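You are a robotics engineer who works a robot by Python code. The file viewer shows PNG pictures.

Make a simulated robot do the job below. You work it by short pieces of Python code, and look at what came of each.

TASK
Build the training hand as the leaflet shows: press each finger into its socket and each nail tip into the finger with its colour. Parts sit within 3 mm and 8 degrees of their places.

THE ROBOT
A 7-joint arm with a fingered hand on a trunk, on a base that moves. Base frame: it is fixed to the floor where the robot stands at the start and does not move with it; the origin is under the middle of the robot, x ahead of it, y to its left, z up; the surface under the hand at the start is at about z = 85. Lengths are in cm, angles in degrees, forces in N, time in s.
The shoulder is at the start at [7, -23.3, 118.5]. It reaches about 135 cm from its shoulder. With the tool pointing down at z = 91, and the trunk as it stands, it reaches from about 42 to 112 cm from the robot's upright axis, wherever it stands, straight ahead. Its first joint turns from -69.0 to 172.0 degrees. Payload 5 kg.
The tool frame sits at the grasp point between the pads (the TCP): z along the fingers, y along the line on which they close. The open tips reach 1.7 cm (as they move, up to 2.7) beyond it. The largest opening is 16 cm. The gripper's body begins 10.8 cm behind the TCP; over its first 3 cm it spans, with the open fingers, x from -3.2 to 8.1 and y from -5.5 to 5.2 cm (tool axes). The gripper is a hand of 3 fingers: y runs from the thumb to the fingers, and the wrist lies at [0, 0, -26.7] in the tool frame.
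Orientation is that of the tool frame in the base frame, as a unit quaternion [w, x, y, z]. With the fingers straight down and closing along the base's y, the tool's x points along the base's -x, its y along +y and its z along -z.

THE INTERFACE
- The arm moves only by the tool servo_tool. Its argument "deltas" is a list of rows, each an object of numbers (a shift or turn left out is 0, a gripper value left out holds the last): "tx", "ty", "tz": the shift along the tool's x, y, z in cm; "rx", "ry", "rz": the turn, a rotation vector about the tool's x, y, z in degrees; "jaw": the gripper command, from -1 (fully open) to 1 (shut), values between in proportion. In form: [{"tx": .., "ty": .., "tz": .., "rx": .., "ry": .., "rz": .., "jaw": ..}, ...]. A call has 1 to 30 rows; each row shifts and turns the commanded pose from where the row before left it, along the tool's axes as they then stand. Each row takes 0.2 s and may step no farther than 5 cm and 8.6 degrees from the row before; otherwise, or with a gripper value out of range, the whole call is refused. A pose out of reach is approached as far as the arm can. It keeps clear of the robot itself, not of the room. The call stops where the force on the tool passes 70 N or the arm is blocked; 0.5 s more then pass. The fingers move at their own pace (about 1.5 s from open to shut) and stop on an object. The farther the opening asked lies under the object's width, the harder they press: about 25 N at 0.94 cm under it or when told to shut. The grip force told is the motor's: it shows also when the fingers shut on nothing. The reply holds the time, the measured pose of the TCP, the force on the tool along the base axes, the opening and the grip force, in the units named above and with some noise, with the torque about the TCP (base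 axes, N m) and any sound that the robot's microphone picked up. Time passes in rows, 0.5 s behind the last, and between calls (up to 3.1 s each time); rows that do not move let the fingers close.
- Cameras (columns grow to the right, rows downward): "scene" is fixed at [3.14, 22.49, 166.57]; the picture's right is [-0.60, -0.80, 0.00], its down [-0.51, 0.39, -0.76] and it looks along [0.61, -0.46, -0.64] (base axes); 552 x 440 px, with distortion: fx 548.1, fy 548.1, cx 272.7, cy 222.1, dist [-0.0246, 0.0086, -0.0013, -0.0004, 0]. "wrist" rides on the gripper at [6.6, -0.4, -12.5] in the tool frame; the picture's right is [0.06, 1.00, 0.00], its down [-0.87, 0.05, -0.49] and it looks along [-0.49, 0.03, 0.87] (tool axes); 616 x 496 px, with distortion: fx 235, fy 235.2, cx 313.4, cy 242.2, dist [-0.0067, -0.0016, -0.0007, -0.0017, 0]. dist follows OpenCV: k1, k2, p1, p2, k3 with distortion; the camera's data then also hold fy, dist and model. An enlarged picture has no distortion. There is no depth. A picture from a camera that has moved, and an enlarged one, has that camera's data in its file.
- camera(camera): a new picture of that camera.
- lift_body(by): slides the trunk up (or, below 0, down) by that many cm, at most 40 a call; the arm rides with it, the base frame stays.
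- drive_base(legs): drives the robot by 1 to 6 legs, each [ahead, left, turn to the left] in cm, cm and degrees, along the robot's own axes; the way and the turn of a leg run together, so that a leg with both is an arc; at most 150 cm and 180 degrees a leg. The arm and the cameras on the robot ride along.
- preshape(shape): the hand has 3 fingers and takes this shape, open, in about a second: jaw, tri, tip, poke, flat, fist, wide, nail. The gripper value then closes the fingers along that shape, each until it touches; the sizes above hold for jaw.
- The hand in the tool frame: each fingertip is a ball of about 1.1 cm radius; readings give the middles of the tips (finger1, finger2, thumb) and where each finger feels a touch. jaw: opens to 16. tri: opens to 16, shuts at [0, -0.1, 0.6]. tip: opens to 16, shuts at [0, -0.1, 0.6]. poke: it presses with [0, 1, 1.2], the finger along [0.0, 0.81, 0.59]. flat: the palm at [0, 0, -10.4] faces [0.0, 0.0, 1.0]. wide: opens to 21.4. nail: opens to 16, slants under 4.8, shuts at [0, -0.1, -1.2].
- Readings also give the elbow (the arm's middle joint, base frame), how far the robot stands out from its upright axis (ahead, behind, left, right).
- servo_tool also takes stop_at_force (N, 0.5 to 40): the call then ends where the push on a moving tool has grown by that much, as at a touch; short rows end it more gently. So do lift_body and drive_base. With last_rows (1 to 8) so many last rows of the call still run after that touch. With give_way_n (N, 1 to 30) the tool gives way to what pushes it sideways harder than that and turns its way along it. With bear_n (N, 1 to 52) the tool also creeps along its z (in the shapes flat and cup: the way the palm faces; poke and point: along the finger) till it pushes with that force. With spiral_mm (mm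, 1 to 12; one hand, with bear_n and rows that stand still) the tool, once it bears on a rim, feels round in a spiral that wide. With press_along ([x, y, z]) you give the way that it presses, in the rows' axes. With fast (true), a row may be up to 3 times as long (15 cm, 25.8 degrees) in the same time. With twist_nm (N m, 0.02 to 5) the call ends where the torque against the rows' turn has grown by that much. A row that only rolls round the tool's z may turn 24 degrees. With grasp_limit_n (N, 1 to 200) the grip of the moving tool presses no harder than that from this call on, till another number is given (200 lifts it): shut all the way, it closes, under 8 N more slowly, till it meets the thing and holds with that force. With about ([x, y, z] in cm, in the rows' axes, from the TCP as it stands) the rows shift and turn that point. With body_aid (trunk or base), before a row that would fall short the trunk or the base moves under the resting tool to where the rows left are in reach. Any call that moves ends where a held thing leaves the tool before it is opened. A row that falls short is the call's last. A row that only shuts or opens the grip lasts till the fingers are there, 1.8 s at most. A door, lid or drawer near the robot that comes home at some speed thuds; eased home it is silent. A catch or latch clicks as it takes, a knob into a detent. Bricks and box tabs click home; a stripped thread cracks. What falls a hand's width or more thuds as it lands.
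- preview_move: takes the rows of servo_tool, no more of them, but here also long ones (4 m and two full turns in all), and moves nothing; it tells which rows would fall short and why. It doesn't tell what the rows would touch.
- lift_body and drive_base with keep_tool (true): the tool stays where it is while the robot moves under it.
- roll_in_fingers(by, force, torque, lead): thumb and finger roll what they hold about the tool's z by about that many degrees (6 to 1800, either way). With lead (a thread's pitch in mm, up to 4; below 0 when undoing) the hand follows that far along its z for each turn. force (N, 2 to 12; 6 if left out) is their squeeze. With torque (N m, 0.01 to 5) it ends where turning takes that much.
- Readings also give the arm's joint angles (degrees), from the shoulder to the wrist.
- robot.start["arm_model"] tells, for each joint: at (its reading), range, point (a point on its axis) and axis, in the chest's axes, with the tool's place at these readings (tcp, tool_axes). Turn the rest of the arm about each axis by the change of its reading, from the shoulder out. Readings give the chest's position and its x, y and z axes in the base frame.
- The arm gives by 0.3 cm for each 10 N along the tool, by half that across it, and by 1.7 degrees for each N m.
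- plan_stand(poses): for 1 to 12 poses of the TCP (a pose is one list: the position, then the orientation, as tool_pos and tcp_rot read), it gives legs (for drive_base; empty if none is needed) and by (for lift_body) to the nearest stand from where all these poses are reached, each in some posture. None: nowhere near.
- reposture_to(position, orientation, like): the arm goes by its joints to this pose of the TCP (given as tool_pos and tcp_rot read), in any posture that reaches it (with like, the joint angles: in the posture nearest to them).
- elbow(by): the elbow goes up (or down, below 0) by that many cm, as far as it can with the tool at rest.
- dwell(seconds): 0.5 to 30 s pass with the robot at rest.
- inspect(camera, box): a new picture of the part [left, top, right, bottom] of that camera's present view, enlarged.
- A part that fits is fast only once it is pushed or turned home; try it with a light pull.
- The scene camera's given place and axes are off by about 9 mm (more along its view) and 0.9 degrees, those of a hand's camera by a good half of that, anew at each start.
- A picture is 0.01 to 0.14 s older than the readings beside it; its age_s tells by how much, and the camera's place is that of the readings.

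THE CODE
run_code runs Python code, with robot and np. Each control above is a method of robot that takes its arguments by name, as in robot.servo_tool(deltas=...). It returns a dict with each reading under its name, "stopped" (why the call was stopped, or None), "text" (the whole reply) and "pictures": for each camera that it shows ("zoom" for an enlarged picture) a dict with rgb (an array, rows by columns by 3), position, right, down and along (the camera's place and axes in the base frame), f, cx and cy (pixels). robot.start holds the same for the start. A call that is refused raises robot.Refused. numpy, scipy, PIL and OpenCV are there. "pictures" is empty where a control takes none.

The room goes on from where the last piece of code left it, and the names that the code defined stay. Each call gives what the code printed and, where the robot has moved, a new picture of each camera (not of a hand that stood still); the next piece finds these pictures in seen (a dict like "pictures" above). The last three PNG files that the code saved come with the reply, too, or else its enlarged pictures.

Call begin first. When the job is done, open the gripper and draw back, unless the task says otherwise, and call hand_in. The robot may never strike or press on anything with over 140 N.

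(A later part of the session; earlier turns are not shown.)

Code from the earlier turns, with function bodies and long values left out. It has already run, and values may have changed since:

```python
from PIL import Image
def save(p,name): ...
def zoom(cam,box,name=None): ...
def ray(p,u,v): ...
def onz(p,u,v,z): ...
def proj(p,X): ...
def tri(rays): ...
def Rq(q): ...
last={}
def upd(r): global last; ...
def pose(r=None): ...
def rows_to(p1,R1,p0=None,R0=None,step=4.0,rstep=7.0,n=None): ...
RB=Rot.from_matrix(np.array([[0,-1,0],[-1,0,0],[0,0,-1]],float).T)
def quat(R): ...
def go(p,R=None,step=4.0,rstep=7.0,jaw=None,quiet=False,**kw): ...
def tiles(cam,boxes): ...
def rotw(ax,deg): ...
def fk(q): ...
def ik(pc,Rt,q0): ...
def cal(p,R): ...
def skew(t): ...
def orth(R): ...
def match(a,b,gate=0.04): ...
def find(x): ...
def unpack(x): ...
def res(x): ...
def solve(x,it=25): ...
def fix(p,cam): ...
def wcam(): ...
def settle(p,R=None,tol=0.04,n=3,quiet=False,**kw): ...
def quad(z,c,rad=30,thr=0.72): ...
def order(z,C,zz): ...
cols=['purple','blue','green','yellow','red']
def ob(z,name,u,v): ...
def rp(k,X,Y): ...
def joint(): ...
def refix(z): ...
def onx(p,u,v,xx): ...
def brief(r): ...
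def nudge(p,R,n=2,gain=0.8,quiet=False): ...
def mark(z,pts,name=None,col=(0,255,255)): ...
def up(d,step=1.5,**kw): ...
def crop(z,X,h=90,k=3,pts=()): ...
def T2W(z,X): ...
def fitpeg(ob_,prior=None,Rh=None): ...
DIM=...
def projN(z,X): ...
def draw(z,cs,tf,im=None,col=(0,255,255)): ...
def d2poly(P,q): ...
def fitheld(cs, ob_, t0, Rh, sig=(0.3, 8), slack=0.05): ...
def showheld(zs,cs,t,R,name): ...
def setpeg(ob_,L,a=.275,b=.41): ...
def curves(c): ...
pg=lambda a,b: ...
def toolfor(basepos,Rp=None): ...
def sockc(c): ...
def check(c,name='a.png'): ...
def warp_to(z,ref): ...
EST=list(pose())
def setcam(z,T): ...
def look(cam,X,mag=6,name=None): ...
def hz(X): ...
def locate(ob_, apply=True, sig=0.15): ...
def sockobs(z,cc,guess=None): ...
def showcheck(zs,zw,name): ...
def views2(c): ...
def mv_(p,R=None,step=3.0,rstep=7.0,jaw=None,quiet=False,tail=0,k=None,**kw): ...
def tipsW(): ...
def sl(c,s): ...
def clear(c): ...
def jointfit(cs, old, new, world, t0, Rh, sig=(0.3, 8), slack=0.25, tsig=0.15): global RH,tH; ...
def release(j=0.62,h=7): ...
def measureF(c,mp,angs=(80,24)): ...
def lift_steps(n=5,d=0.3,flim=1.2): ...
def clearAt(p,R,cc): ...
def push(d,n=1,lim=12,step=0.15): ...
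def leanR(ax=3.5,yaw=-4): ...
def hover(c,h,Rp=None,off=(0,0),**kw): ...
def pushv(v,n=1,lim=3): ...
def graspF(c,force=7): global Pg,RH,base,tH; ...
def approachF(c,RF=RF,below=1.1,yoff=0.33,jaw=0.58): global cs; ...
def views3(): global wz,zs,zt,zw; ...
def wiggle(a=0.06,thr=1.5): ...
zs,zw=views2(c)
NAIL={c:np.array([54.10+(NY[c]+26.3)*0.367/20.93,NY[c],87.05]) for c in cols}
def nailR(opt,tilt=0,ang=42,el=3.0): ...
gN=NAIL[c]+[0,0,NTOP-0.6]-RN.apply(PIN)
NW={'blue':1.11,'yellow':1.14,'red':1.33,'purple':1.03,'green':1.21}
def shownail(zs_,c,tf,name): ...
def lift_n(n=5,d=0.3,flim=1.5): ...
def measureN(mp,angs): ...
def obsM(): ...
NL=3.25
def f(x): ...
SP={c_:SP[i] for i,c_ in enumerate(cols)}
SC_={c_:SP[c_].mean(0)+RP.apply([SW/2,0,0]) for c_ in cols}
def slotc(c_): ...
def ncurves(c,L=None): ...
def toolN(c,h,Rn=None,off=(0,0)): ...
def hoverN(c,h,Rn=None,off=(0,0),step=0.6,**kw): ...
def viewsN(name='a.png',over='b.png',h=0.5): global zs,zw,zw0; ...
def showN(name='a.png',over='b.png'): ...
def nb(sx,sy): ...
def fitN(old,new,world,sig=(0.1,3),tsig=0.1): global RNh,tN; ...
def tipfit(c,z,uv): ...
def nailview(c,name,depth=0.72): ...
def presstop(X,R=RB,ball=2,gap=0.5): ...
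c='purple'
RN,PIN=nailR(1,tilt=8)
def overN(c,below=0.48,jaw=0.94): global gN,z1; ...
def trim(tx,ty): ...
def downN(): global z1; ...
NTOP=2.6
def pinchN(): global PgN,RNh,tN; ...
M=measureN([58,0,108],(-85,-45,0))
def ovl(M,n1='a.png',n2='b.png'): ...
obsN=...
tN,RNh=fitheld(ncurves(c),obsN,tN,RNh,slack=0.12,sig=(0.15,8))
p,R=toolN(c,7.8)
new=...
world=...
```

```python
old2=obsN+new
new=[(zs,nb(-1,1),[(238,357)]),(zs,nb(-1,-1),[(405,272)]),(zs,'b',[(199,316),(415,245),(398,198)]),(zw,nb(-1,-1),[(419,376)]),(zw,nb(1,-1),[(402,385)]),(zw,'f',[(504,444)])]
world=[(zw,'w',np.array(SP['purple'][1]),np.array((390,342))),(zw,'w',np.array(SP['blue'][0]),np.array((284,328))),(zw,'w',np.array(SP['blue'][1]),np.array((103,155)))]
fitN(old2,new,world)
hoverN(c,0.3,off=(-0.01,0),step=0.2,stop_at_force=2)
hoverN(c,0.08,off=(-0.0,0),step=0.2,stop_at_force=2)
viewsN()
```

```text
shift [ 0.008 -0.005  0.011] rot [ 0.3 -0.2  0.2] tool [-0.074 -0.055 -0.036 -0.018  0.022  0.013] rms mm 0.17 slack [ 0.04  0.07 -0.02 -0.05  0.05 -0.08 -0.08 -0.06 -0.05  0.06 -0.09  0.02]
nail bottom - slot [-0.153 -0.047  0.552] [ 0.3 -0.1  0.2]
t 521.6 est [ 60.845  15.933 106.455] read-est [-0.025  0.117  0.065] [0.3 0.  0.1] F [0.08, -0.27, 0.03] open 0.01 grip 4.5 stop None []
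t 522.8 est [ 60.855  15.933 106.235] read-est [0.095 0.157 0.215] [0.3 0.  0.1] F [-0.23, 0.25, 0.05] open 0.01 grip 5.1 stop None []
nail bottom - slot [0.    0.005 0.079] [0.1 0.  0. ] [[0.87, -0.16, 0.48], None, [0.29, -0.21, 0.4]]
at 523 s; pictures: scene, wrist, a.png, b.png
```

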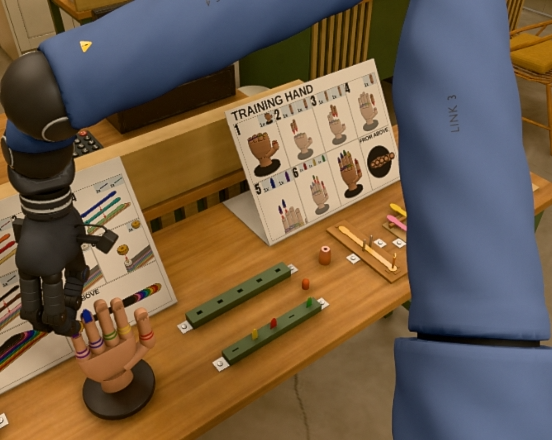

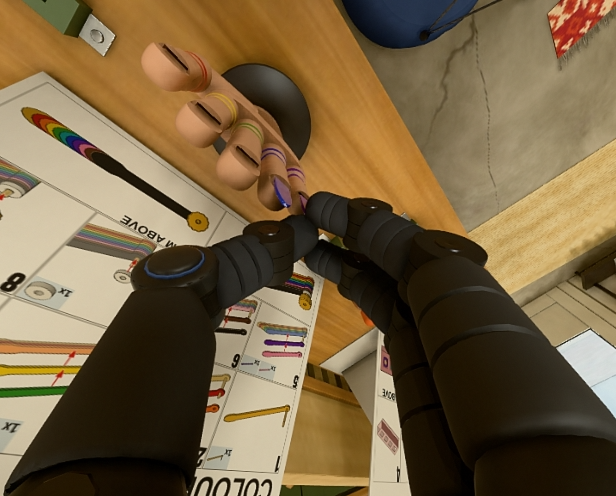

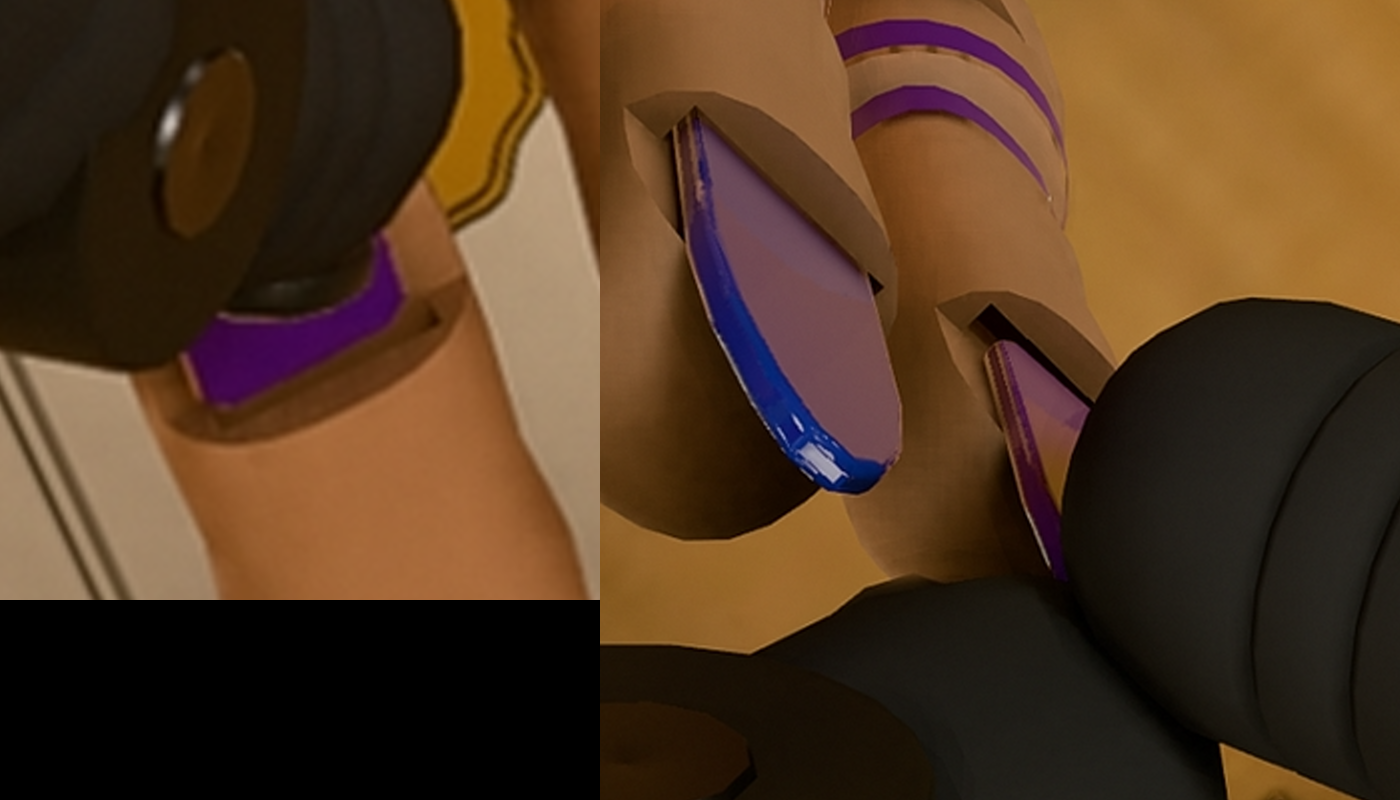

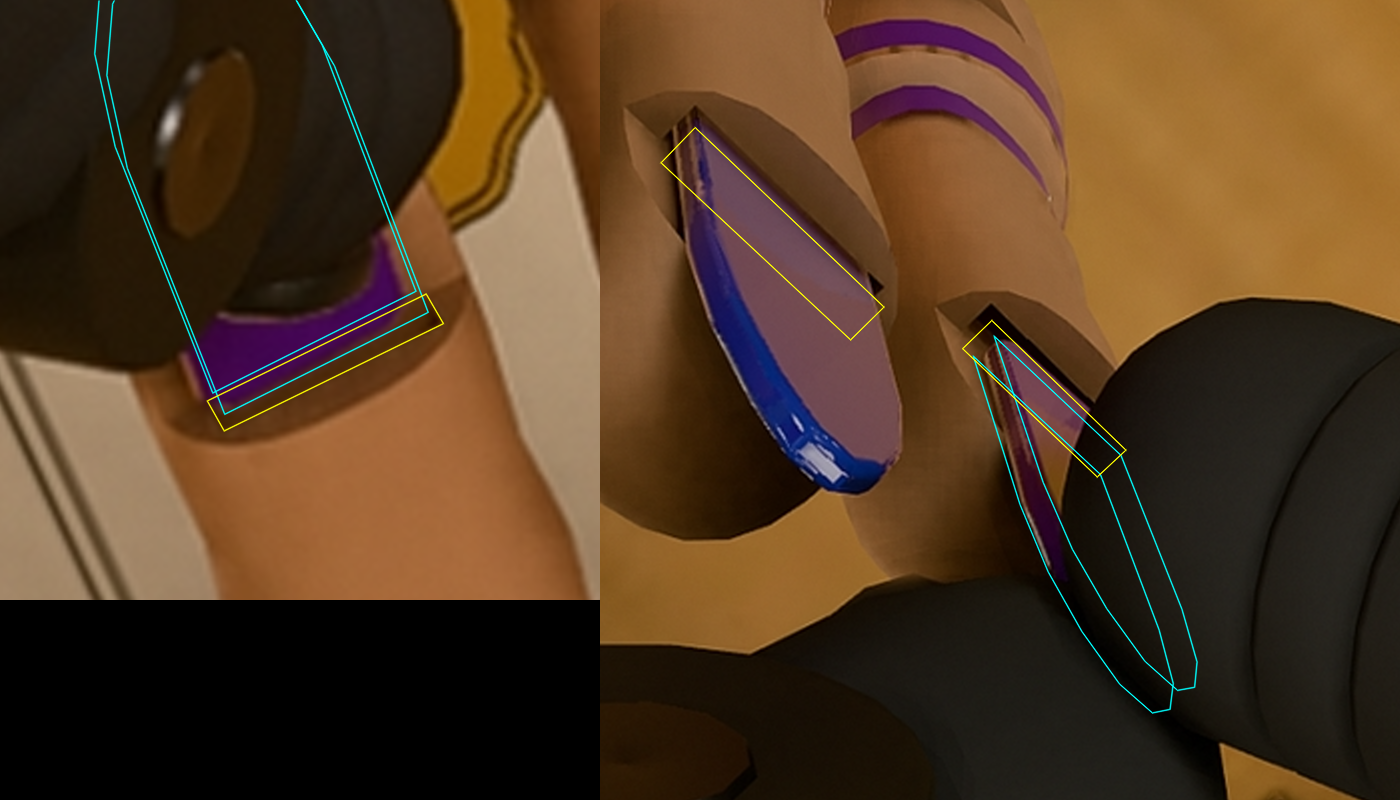

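```python
new=[(zs,nb(-1,1),[(225,406)]),(zs,nb(-1,-1),[(392,323)]),(zs,'b',[(181,355),(404,296),(381,232)]),(zw,nb(-1,-1),[(405,339)]),(zw,nb(1,-1),[(388,348)]),(zw,'f',[(490,409)]),(zw,'b',[(418,488),(455,578)])]
world=[(zw,'w',np.array(SP['purple'][1]),np.array((391,304))),(zw,'w',np.array(SP['blue'][0]),np.array((283,287))),(zw,'w',np.array(SP['blue'][1]),np.array((95,106)))]
keep=(tN.copy(),RNh)
fitN([],new,world,sig=(0.03,1.5))
showN(None,'b.png')
```

```text
shift [ 0.007 -0.003  0.006] rot [-0.   0.9 -0.1] tool [0.066 0.063 0.008 0.014 0.007 0.014] rms mm 0.16 slack []
nail bottom - slot [0.009 0.063 0.081] [ 0.1  1.  -0.1]
nail bottom - slot [0.009 0.063 0.081] [ 0.1  1.  -0.1] [[0.87, -0.16, 0.48], None, [0.29, -0.21, 0.4]]
at 523 s; pictures: b.png
```

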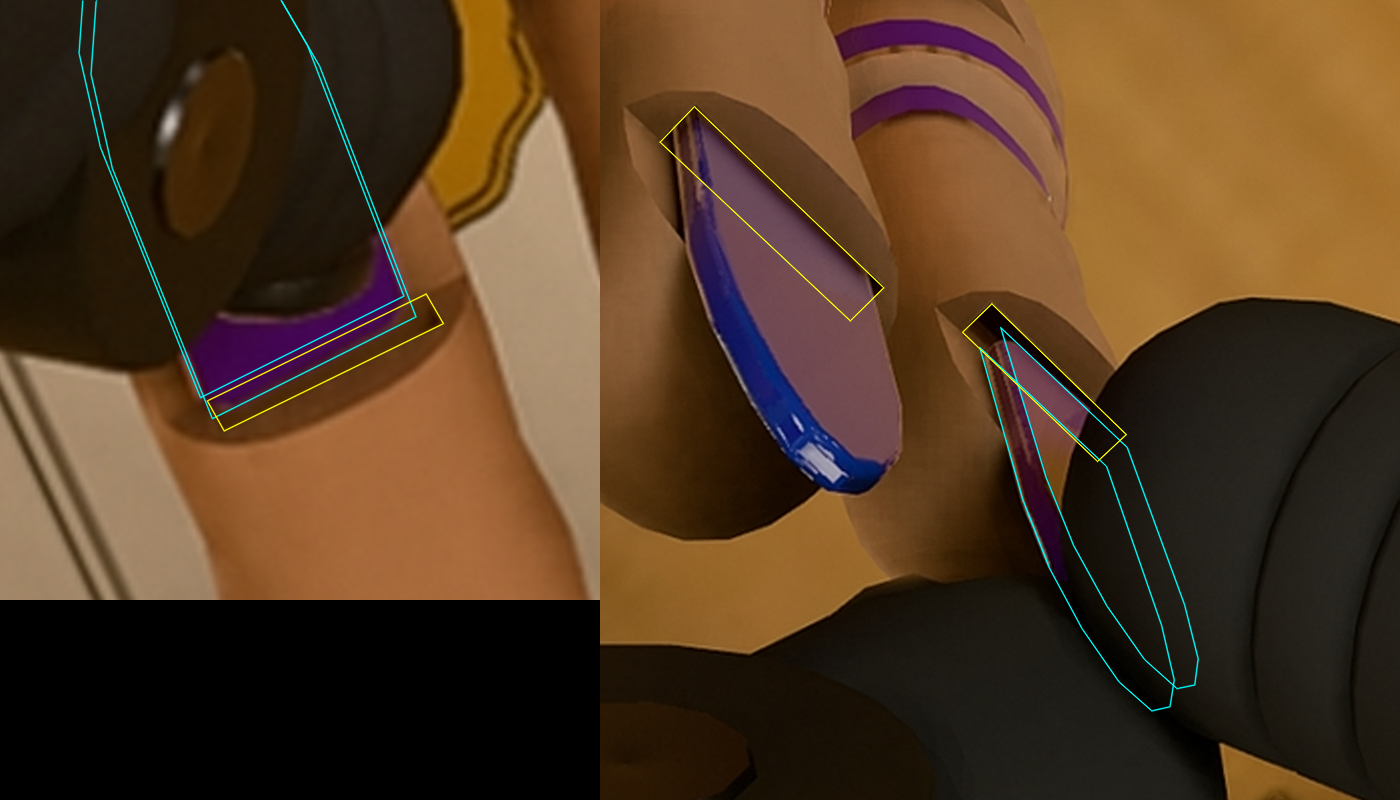

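```python
mv_(EST[0]+[-0.02,-0.055,0],tail=3)
pushv(np.array([0,0,-0.125]),2,lim=1.2)
viewsN()
```

```text
t 523.7 est [ 60.902  15.941 106.243] read-est [0.058 0.149 0.207] [ 0.2 -0.   0.1] F [-0.04, -0.14, 0.02] open 0.01 grip 4.8 stop None []
est [ 60.9   15.94 106.12] F [-0.14 -0.03 -0.43] open 0.01 [[0.94, -0.07, 0.51], None, [0.26, -0.23, 0.51]] None []
est [ 60.9   15.94 105.99] F [-0.05  0.2   0.18] open 0.01 [[0.82, -0.11, 0.41], None, [0.31, -0.21, 0.51]] None []
nail bottom - slot [-0.01   0.016 -0.171] [ 0.2  1.  -0. ] [[0.82, -0.11, 0.41], None, [0.31, -0.21, 0.51]]
at 525 s; pictures: scene, wrist, a.png, b.png
```

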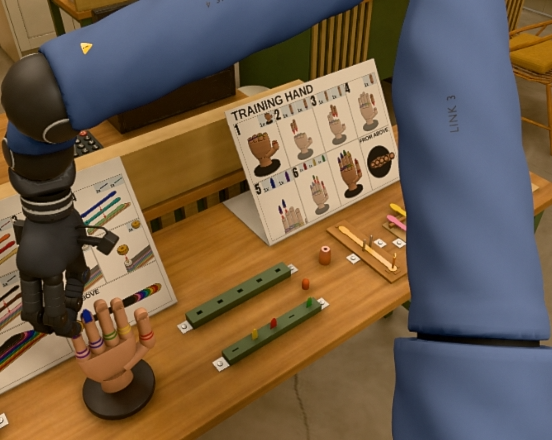

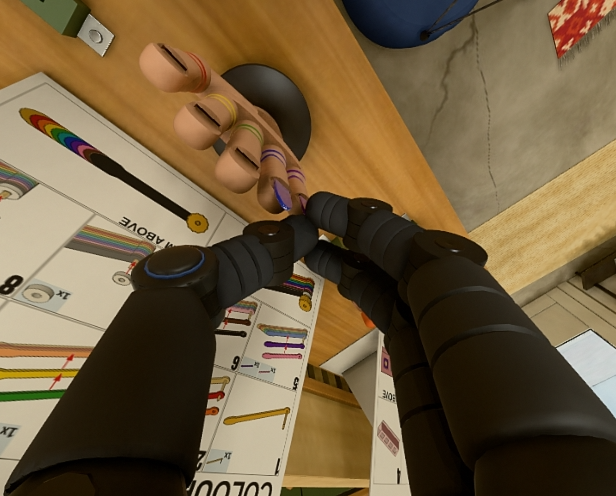

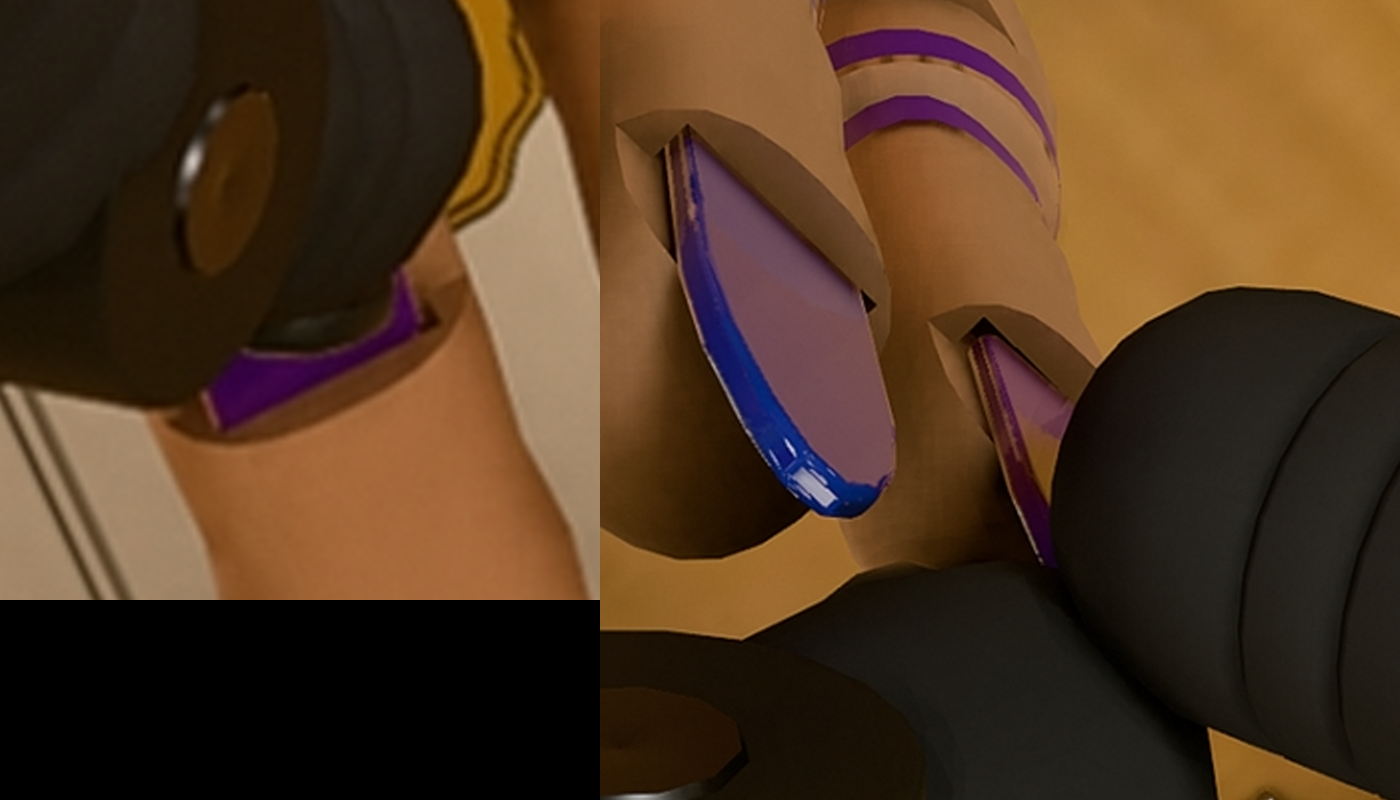

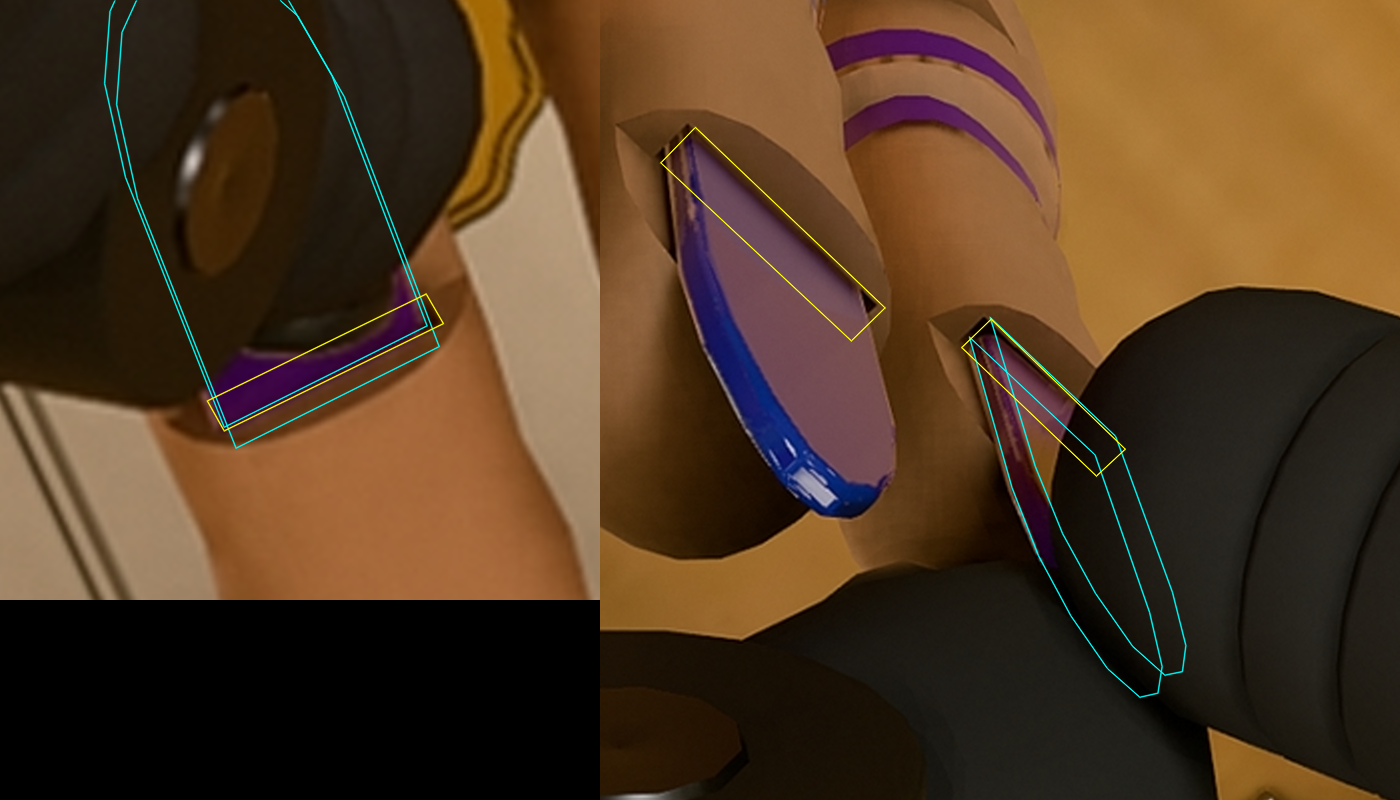

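```python
pushv(np.array([0,0,-0.1]),3,lim=0.9)
viewsN(over='c.png')
import os; os.remove('c.png')
```

```text
est [ 60.9   15.94 105.89] F [-0.23 -0.24  0.63] open 0.01 [[0.9, -0.19, 0.49], None, [0.39, -0.35, 0.72]] None []
est [ 60.99  16.09 106.16] F [0.3 0.3 2.7] open 0.01 [[0.89, -0.07, 0.47], None, [0.39, -0.43, 0.98]] stopped in row 2: the force on the tool changed by as much as was asked; the commanded pose now lies on the row's line, as far along as the tool got []
nail bottom - slot [ 0.074  0.16  -0.003] [0.2 1.  0. ] [[0.89, -0.07, 0.47], None, [0.39, -0.43, 0.98]]
at 527 s; pictures: scene, wrist, a.png
```

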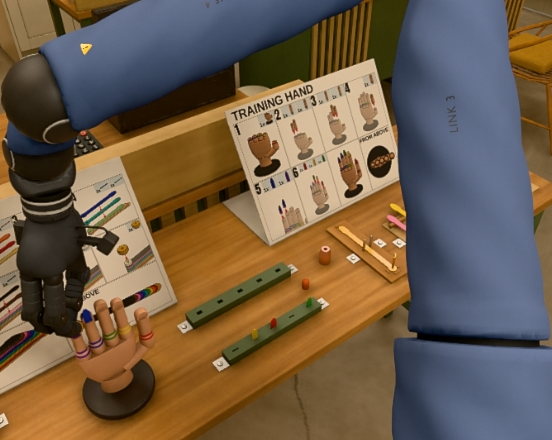

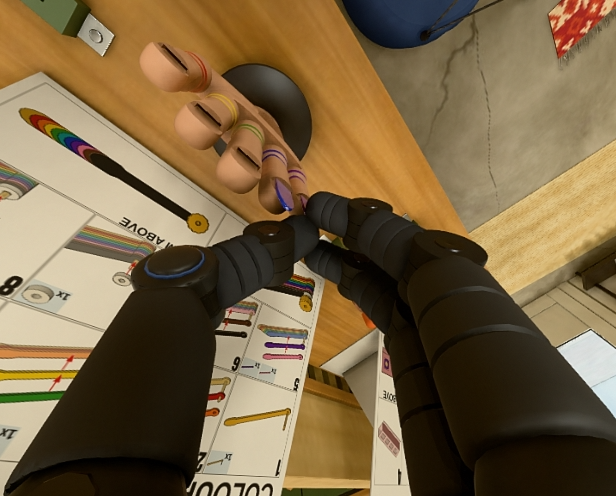

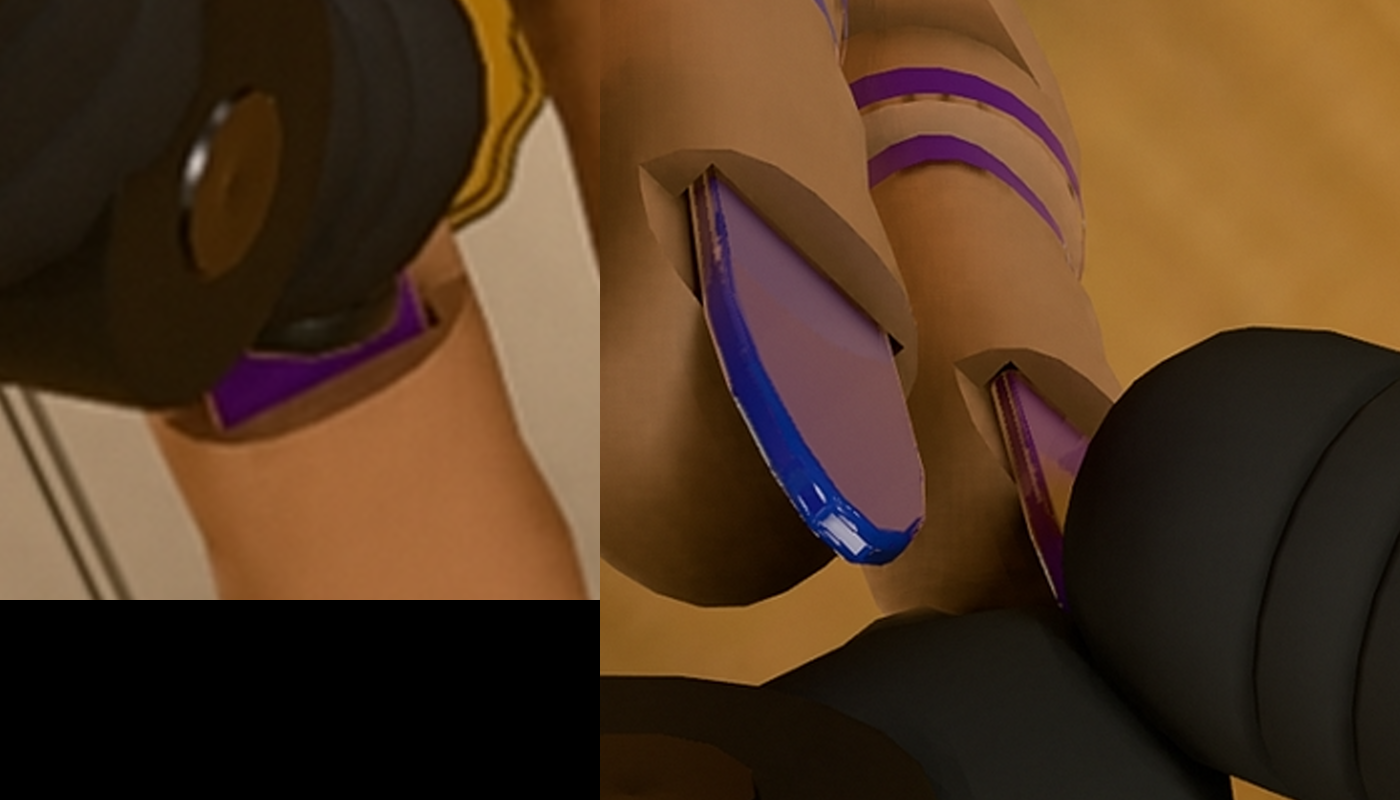

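```python
EST[0]=np.array([60.9,15.94,105.88])
r=upd(robot.servo_tool(deltas=[{'jaw':0.88},{'tx':0},{'tx':0}]));print(r['opening'],r.get('touch'),r['mean force'])
mv_(EST[0]+[0,0,1.5],step=0.5,stop_at_force=3);mv_(EST[0]+[0,0,4],step=1)
nailview(c,'a.png')
for ball in range(3):
    b=np.array([[1.5,0.6,0.53],[-1.5,0.6,0.53],[0,-0.65,0.4]]);p=SC_[c]+[0,0,2.62+1.1]-RN.apply(b[ball]);print(ball,(p+RN.apply(b)).round(2).tolist())
```

```text
0.91 None [-0.01, 0.06, 0.73]
t 529.6 est [ 60.9   15.94 107.38] read-est [0.08 0.1  0.03] [ 0.  -0.1 -0.1] F [-0.1, -0.3, -0.1] open 0.92 grip 0.1 stop None []
t 530.8 est [ 60.867  15.931 111.413] read-est [-0.077 -0.021  0.077] [ 0.  -0.1 -0.1] F [-0.8, 0.5, -0.1] open 0.92 grip 0.1 stop None []
0 [[60.41, 15.43, 106.54], [62.46, 17.61, 106.75], [62.35, 15.67, 106.61]]
1 [[58.36, 13.25, 106.34], [60.41, 15.43, 106.54], [60.3, 13.48, 106.4]]
2 [[58.47, 15.2, 106.47], [60.52, 17.38, 106.68], [60.41, 15.43, 106.54]]
at 531 s; pictures: scene, wrist, a.png
```

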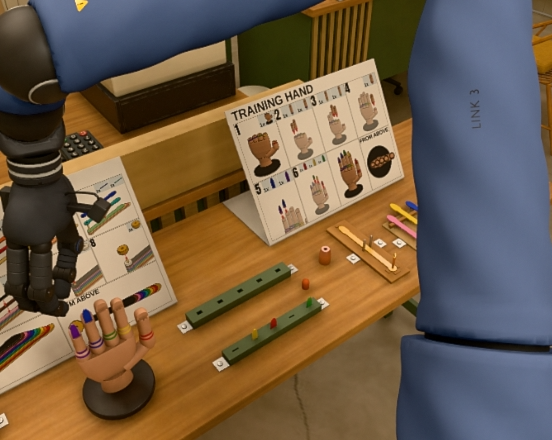

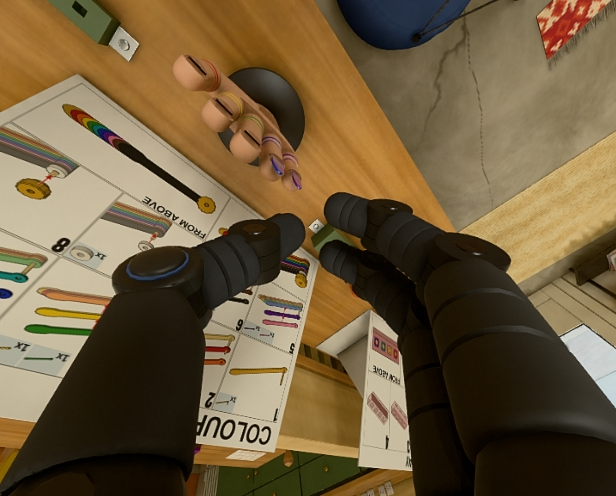

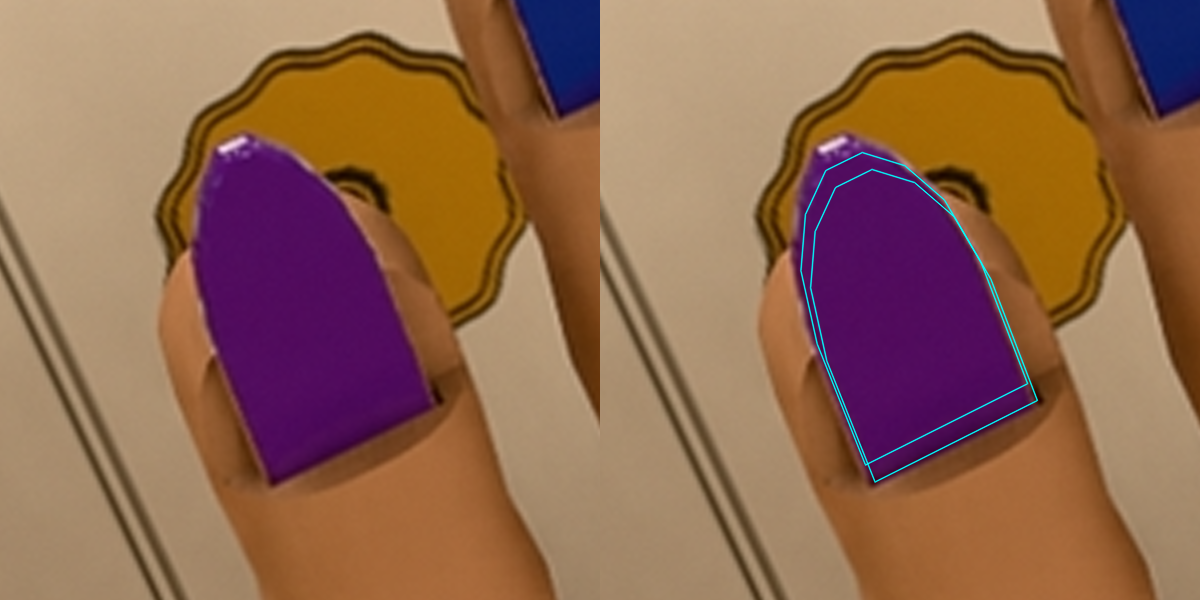

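```python
presstop(SC_[c]+[0,0.03,NL-0.66],RN,ball=0)
r=pushv(np.array([0,0,-0.12]),9,lim=5)
```

```text
t 533.2 est [ 61.93   16.092 109.626] read-est [0.08  0.038 0.154] [ 0.2  0.1 -0.1] F [0.0, 0.6, 0.2] open 0.0 grip 9.9 stop None []
t 534.9 est [ 61.903  16.074 107.518] read-est [ 0.017 -0.004 -0.098] [-0.4 -0.1  0.2] F [-0.41, -0.18, -0.08] open 0.0 grip 10.2 stop None []
est [ 61.9   16.07 107.4 ] F [ 0.06 -0.19  0.14] open 0.0 None None []
est [ 61.9   16.07 107.28] F [ 0.35  0.43 -0.22] open 0.0 None None []
est [ 61.9   16.07 107.16] F [-0.5   0.12  0.75] open 0.0 None None ['heard: snap']
at 538 s; pictures: scene, wrist
```

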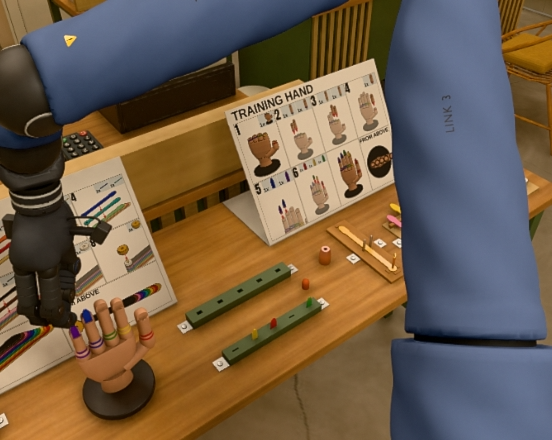

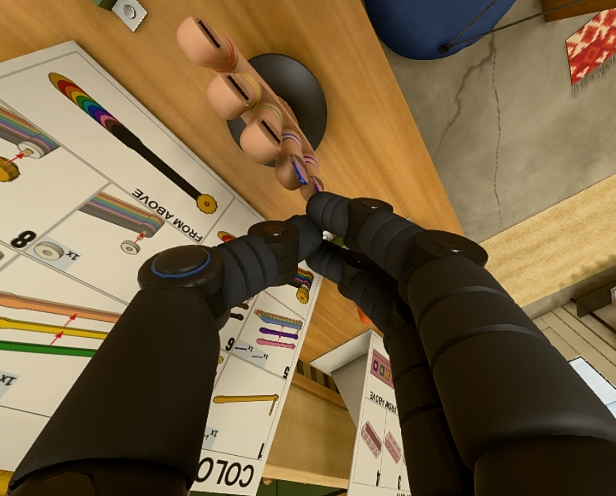

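```python
r=pushv(np.array([0,0,-0.08]),2,lim=2.5)
mv_(EST[0]+[0,0,6.5],step=1.5)
nailview(c,'a.png',depth=0.63)
q=robot.inspect(camera='scene',box=[260,120,405,236]);Image.fromarray(q['pictures']['zoom']['rgb']).resize((1104,880),Image.LANCZOS).save('b.png')
print(NW,NAIL,DIM)
```

```text
est [ 61.9   16.07 107.08] F [-0.15 -0.75  0.87] open 0.0 None None []
est [ 61.9   16.07 107.  ] F [ 0.52 -0.47  3.03] open 0.0 None None []
t 542.6 est [ 61.891  16.087 113.559] read-est [-0.011  0.013  0.061] [ 0.1 -0.   0.1] F [0.8, 0.5, -0.1] open 0.0 grip 9.5 stop None []
{'blue': 1.11, 'yellow': 1.14, 'red': 1.33, 'purple': 1.03, 'green': 1.21} {'purple': array([ 54.21, -20.  ,  87.05]), 'blue': array([54.43, -7.46, 87.05]), 'green': array([ 54.137, -24.18 ,  87.05 ]), 'yellow': array([ 54.357, -11.64 ,  87.05 ]), 'red': array([ 54.284, -15.82 ,  87.05 ])} {'purple': {'xs': np.float64(-0.5322745892833183), 'hs': np.float64(3.6301196677250545), 'ws': np.float64(0.5524192553259059), 'r': 0.835}, 'blue': {'xs': np.float64(-0.6026805619357845), 'hs': np.float64(4.931210093281578), 'ws': np.float64(0.611442937607067), 'r': 0.94}, 'green': {'xs': np.float64(-0.6471791811593306), 'hs': np.float64(5.622639322752221), 'ws': np.float64(0.6522935273291997), 'r': 0.99}, 'yellow': {'xs': np.float64(-0.6329202522188382), 'hs': np.float64(4.7430398149390385), 'ws': np.float64(0.6117366964615759), 'r': 0.93}, 'red': {'xs': np.float64(-0.7721919994698112), 'hs': np.float64(4.052098888105391), 'ws': np.float64(0.7164409757305026), 'r': 1.085}}
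at 543 s; pictures: scene, wrist, a.png, b.png
```

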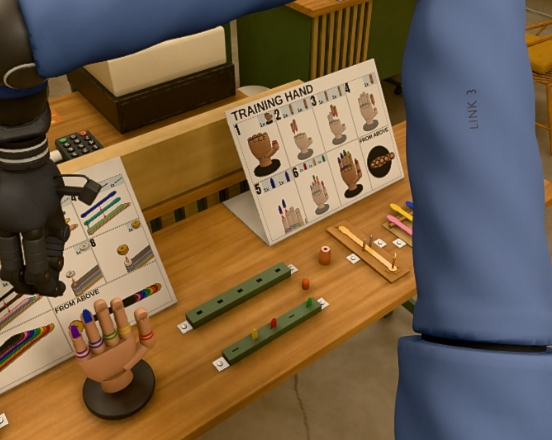

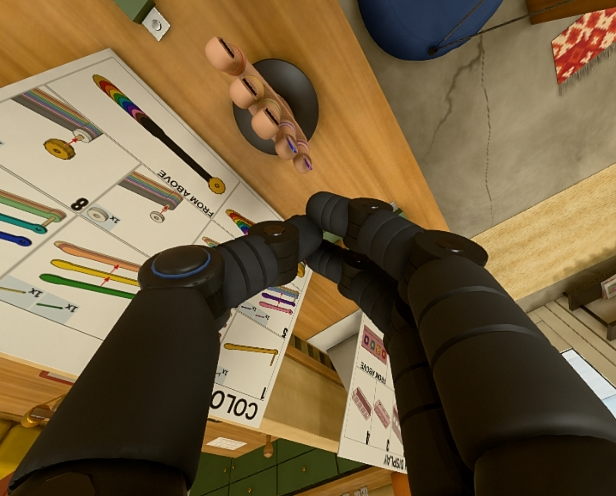

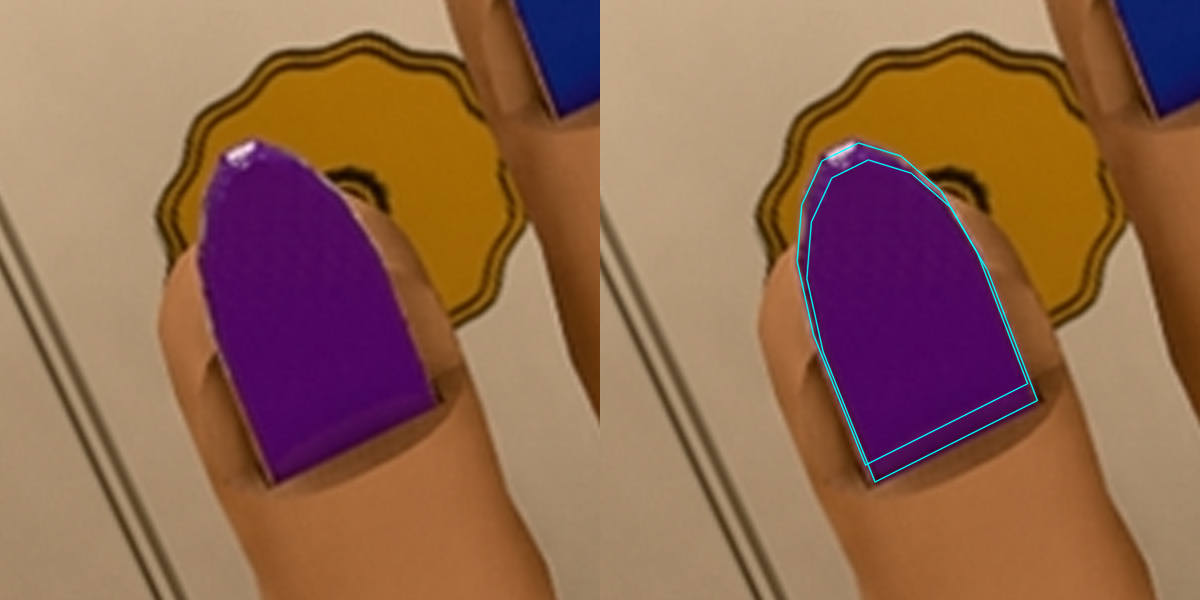

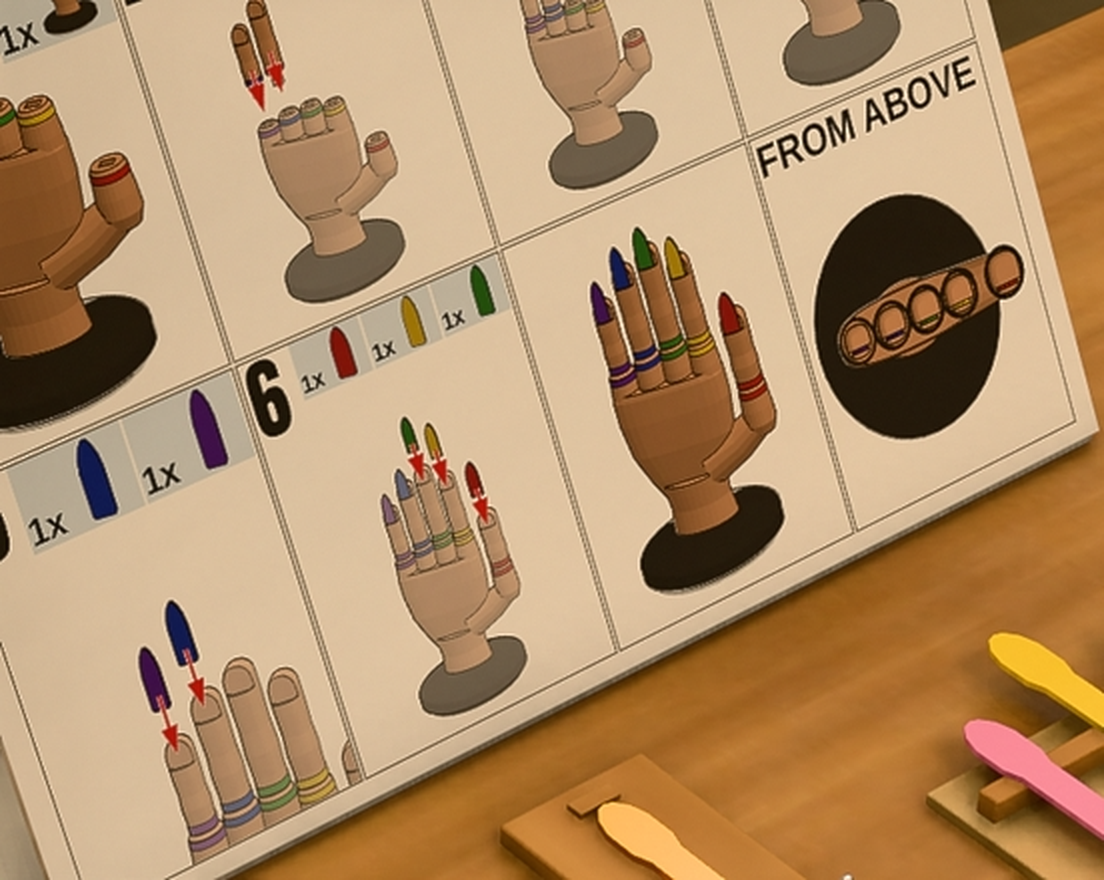

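```python
c='red'
RN,PIN=nailR(2,-9);PIN=np.array([-0.76,-0.08,0.47])
print(np.degrees((RN*RB.inv()).as_rotvec()))
b=np.array([[1.5,0.65,0.5],[-1.5,0.55,0.55],[0,-0.78,0.45]])
print('rack',(NAIL[c]+[0,0,NTOP-0.48]+RN.apply(b-PIN)).round(2).tolist())
print('slot',(SC_[c]+[0,0,NL-0.48-0.25]+RN.apply(b-PIN)).round(2).tolist())
mv_([60,12,115],step=2)
overN(c,below=0.48,jaw=0.94)
```

```text
[ 9.674 -0.538 40.971]
rack [[55.21, -17.97, 88.75], [53.32, -15.67, 89.16], [55.31, -15.93, 89.12]]
slot [[60.91, 3.27, 101.95], [59.02, 5.57, 102.36], [61.01, 5.31, 102.32]]
t 546.1 est [ 59.976  12.033 115.006] read-est [-0.056  0.077  0.014] [ 0.2 -0.1  0. ] F [-0.2, 0.1, 0.6] open 0.0 grip 9.7 stop None []
t 549.0 est [ 56.995  -6.09  112.995] read-est [-0.005 -0.09  -0.005] [ 0.4  0.2 -0. ] F [0.8, 0.0, -0.6] open 1.46 grip 0.1 stop None []
t 550.6 est [ 54.681 -16.465  98.422] read-est [-0.061  0.045 -0.092] [ 0.4  0.2 -0.1] F [0.0, 0.1, -0.2] open 1.46 grip 0.1 stop None []
t 552.4 est [ 54.796 -16.525  91.747] read-est [ 0.054 -0.015  0.033] [ 0.2  0.  -0. ] F [0.1, -0.14, -0.16] open 0.33 grip 0.1 stop None []
[[1.5, 1.27, 0.69], [-1.56, 1.22, 0.75], [-0.03, -1.37, 0.48]] [19.6, 114.3, -27.4, 127.9, -64.7, 21.2, -73.4]
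at 552 s; pictures: scene, wrist, a.png
```

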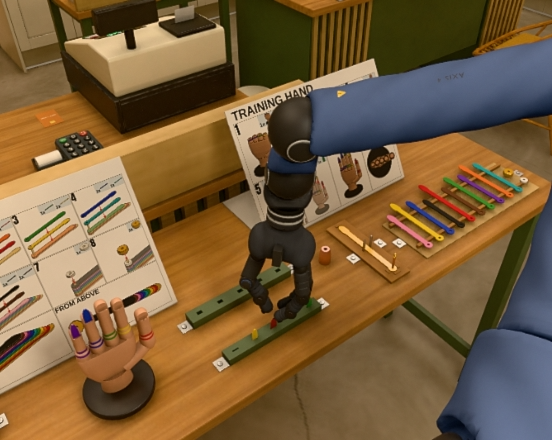

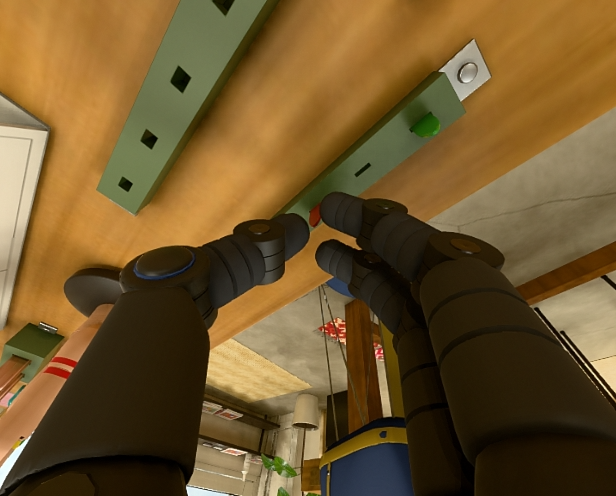

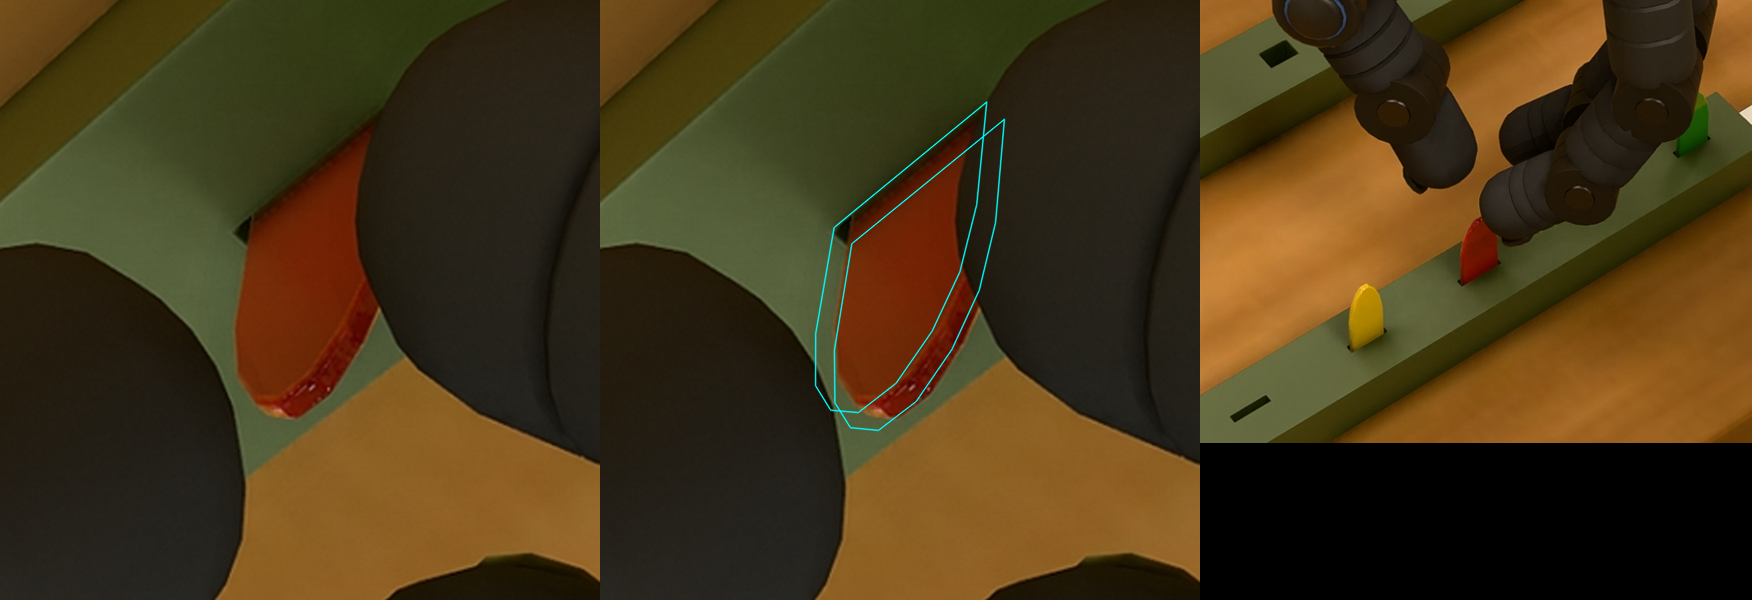

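```python
trim(0.01,0.08)
downN()
```

```text
t 553.1 est [ 54.743 -16.51   90.714] read-est [-0.003 -0.08  -0.014] [ 0.2  0.  -0. ] F [-0.3, 0.3, -0.4] open 0.34 grip 0.1 stop None []
t 554.9 est [ 54.743 -16.51   89.514] read-est [-0.193 -0.17  -0.004] [ 0.2  0.  -0. ] F [0.05, 0.0, -0.28] open 0.34 grip 0.0 stop None []
[[1.5, 1.27, 0.69], [-1.56, 1.22, 0.75], [-0.03, -1.37, 0.48]] None
at 555 s; pictures: scene, wrist, a.png
```

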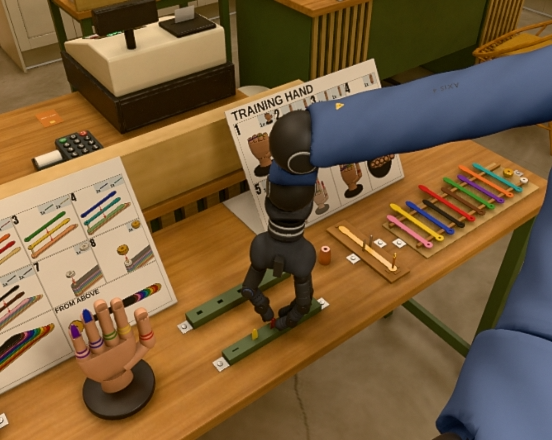

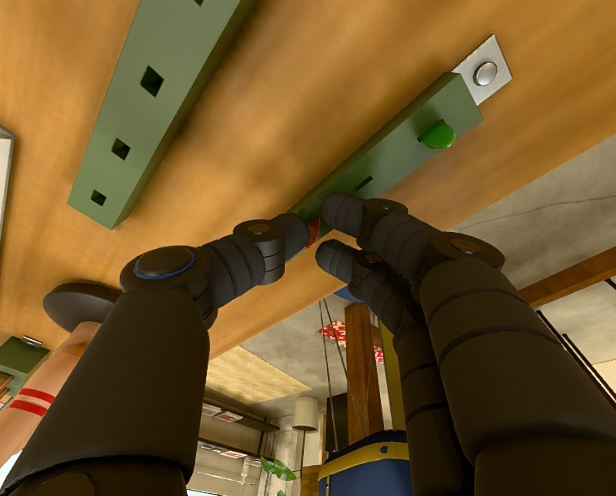

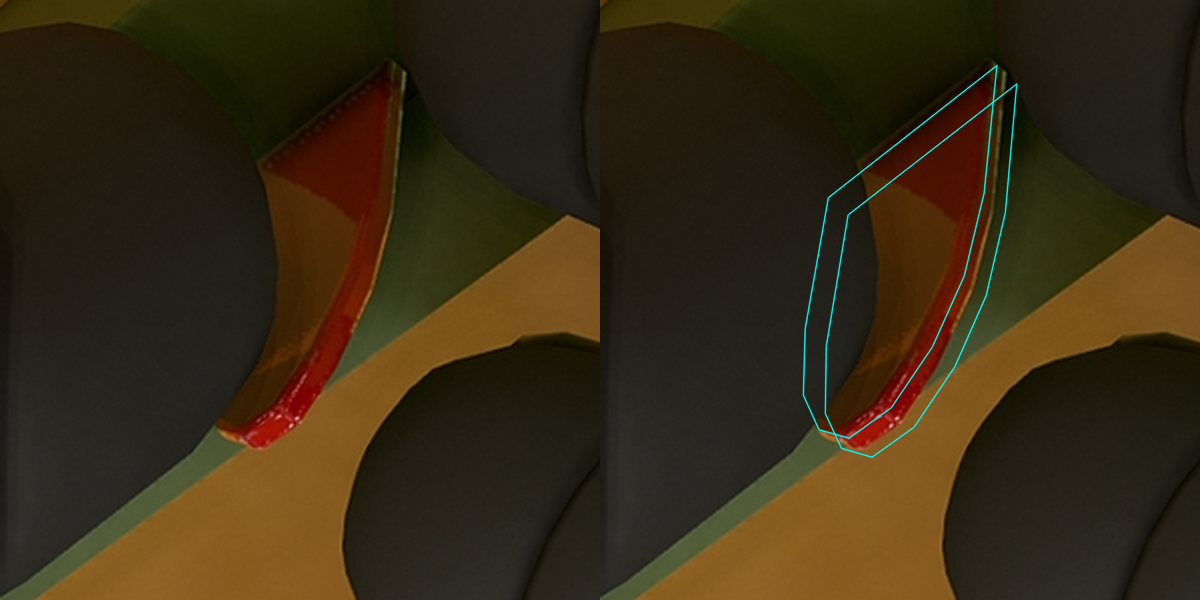

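```python
trim(0.03,-0.045);mv_(gN,RN,tail=2)
ok=pinchN();print(ok)
```

```text
t 555.6 est [ 54.743 -16.51   89.514] read-est [-0.013 -0.19  -0.124] [-0.3  0.  -0. ] F [-0.31, -0.55, 0.19] open 0.34 grip 0.0 stop None []
0.0 5.0 [[1.46, 0.61, 0.59], [-1.41, 0.67, 0.54], [-0.05, -0.79, 0.43]] [None, [-0.99, 0.1, 0.52], [-0.31, -0.02, 0.45]] [0.05, -0.05, 0.08]
89.73 [-0.01  0.09  0.06] 0.0 4.6 [None, [-0.91, 0.11, 0.49], [-0.26, -0.05, 0.47]] None
89.95 [0.11 0.12 0.17] 0.0 5.3 [None, [-0.91, 0.07, 0.56], [-0.36, 0.04, 0.47]] None
90.25 [0.29 0.02 0.44] 0.0 4.9 [None, [-0.93, 0.08, 0.49], [-0.31, -0.01, 0.49]] None
90.55 [ 0.02 -0.28 -0.12] 0.0 5.2 [None, [-0.85, 0.07, 0.49], [-0.33, 0.02, 0.55]] None
True
at 560 s; pictures: scene, wrist, a.png
```

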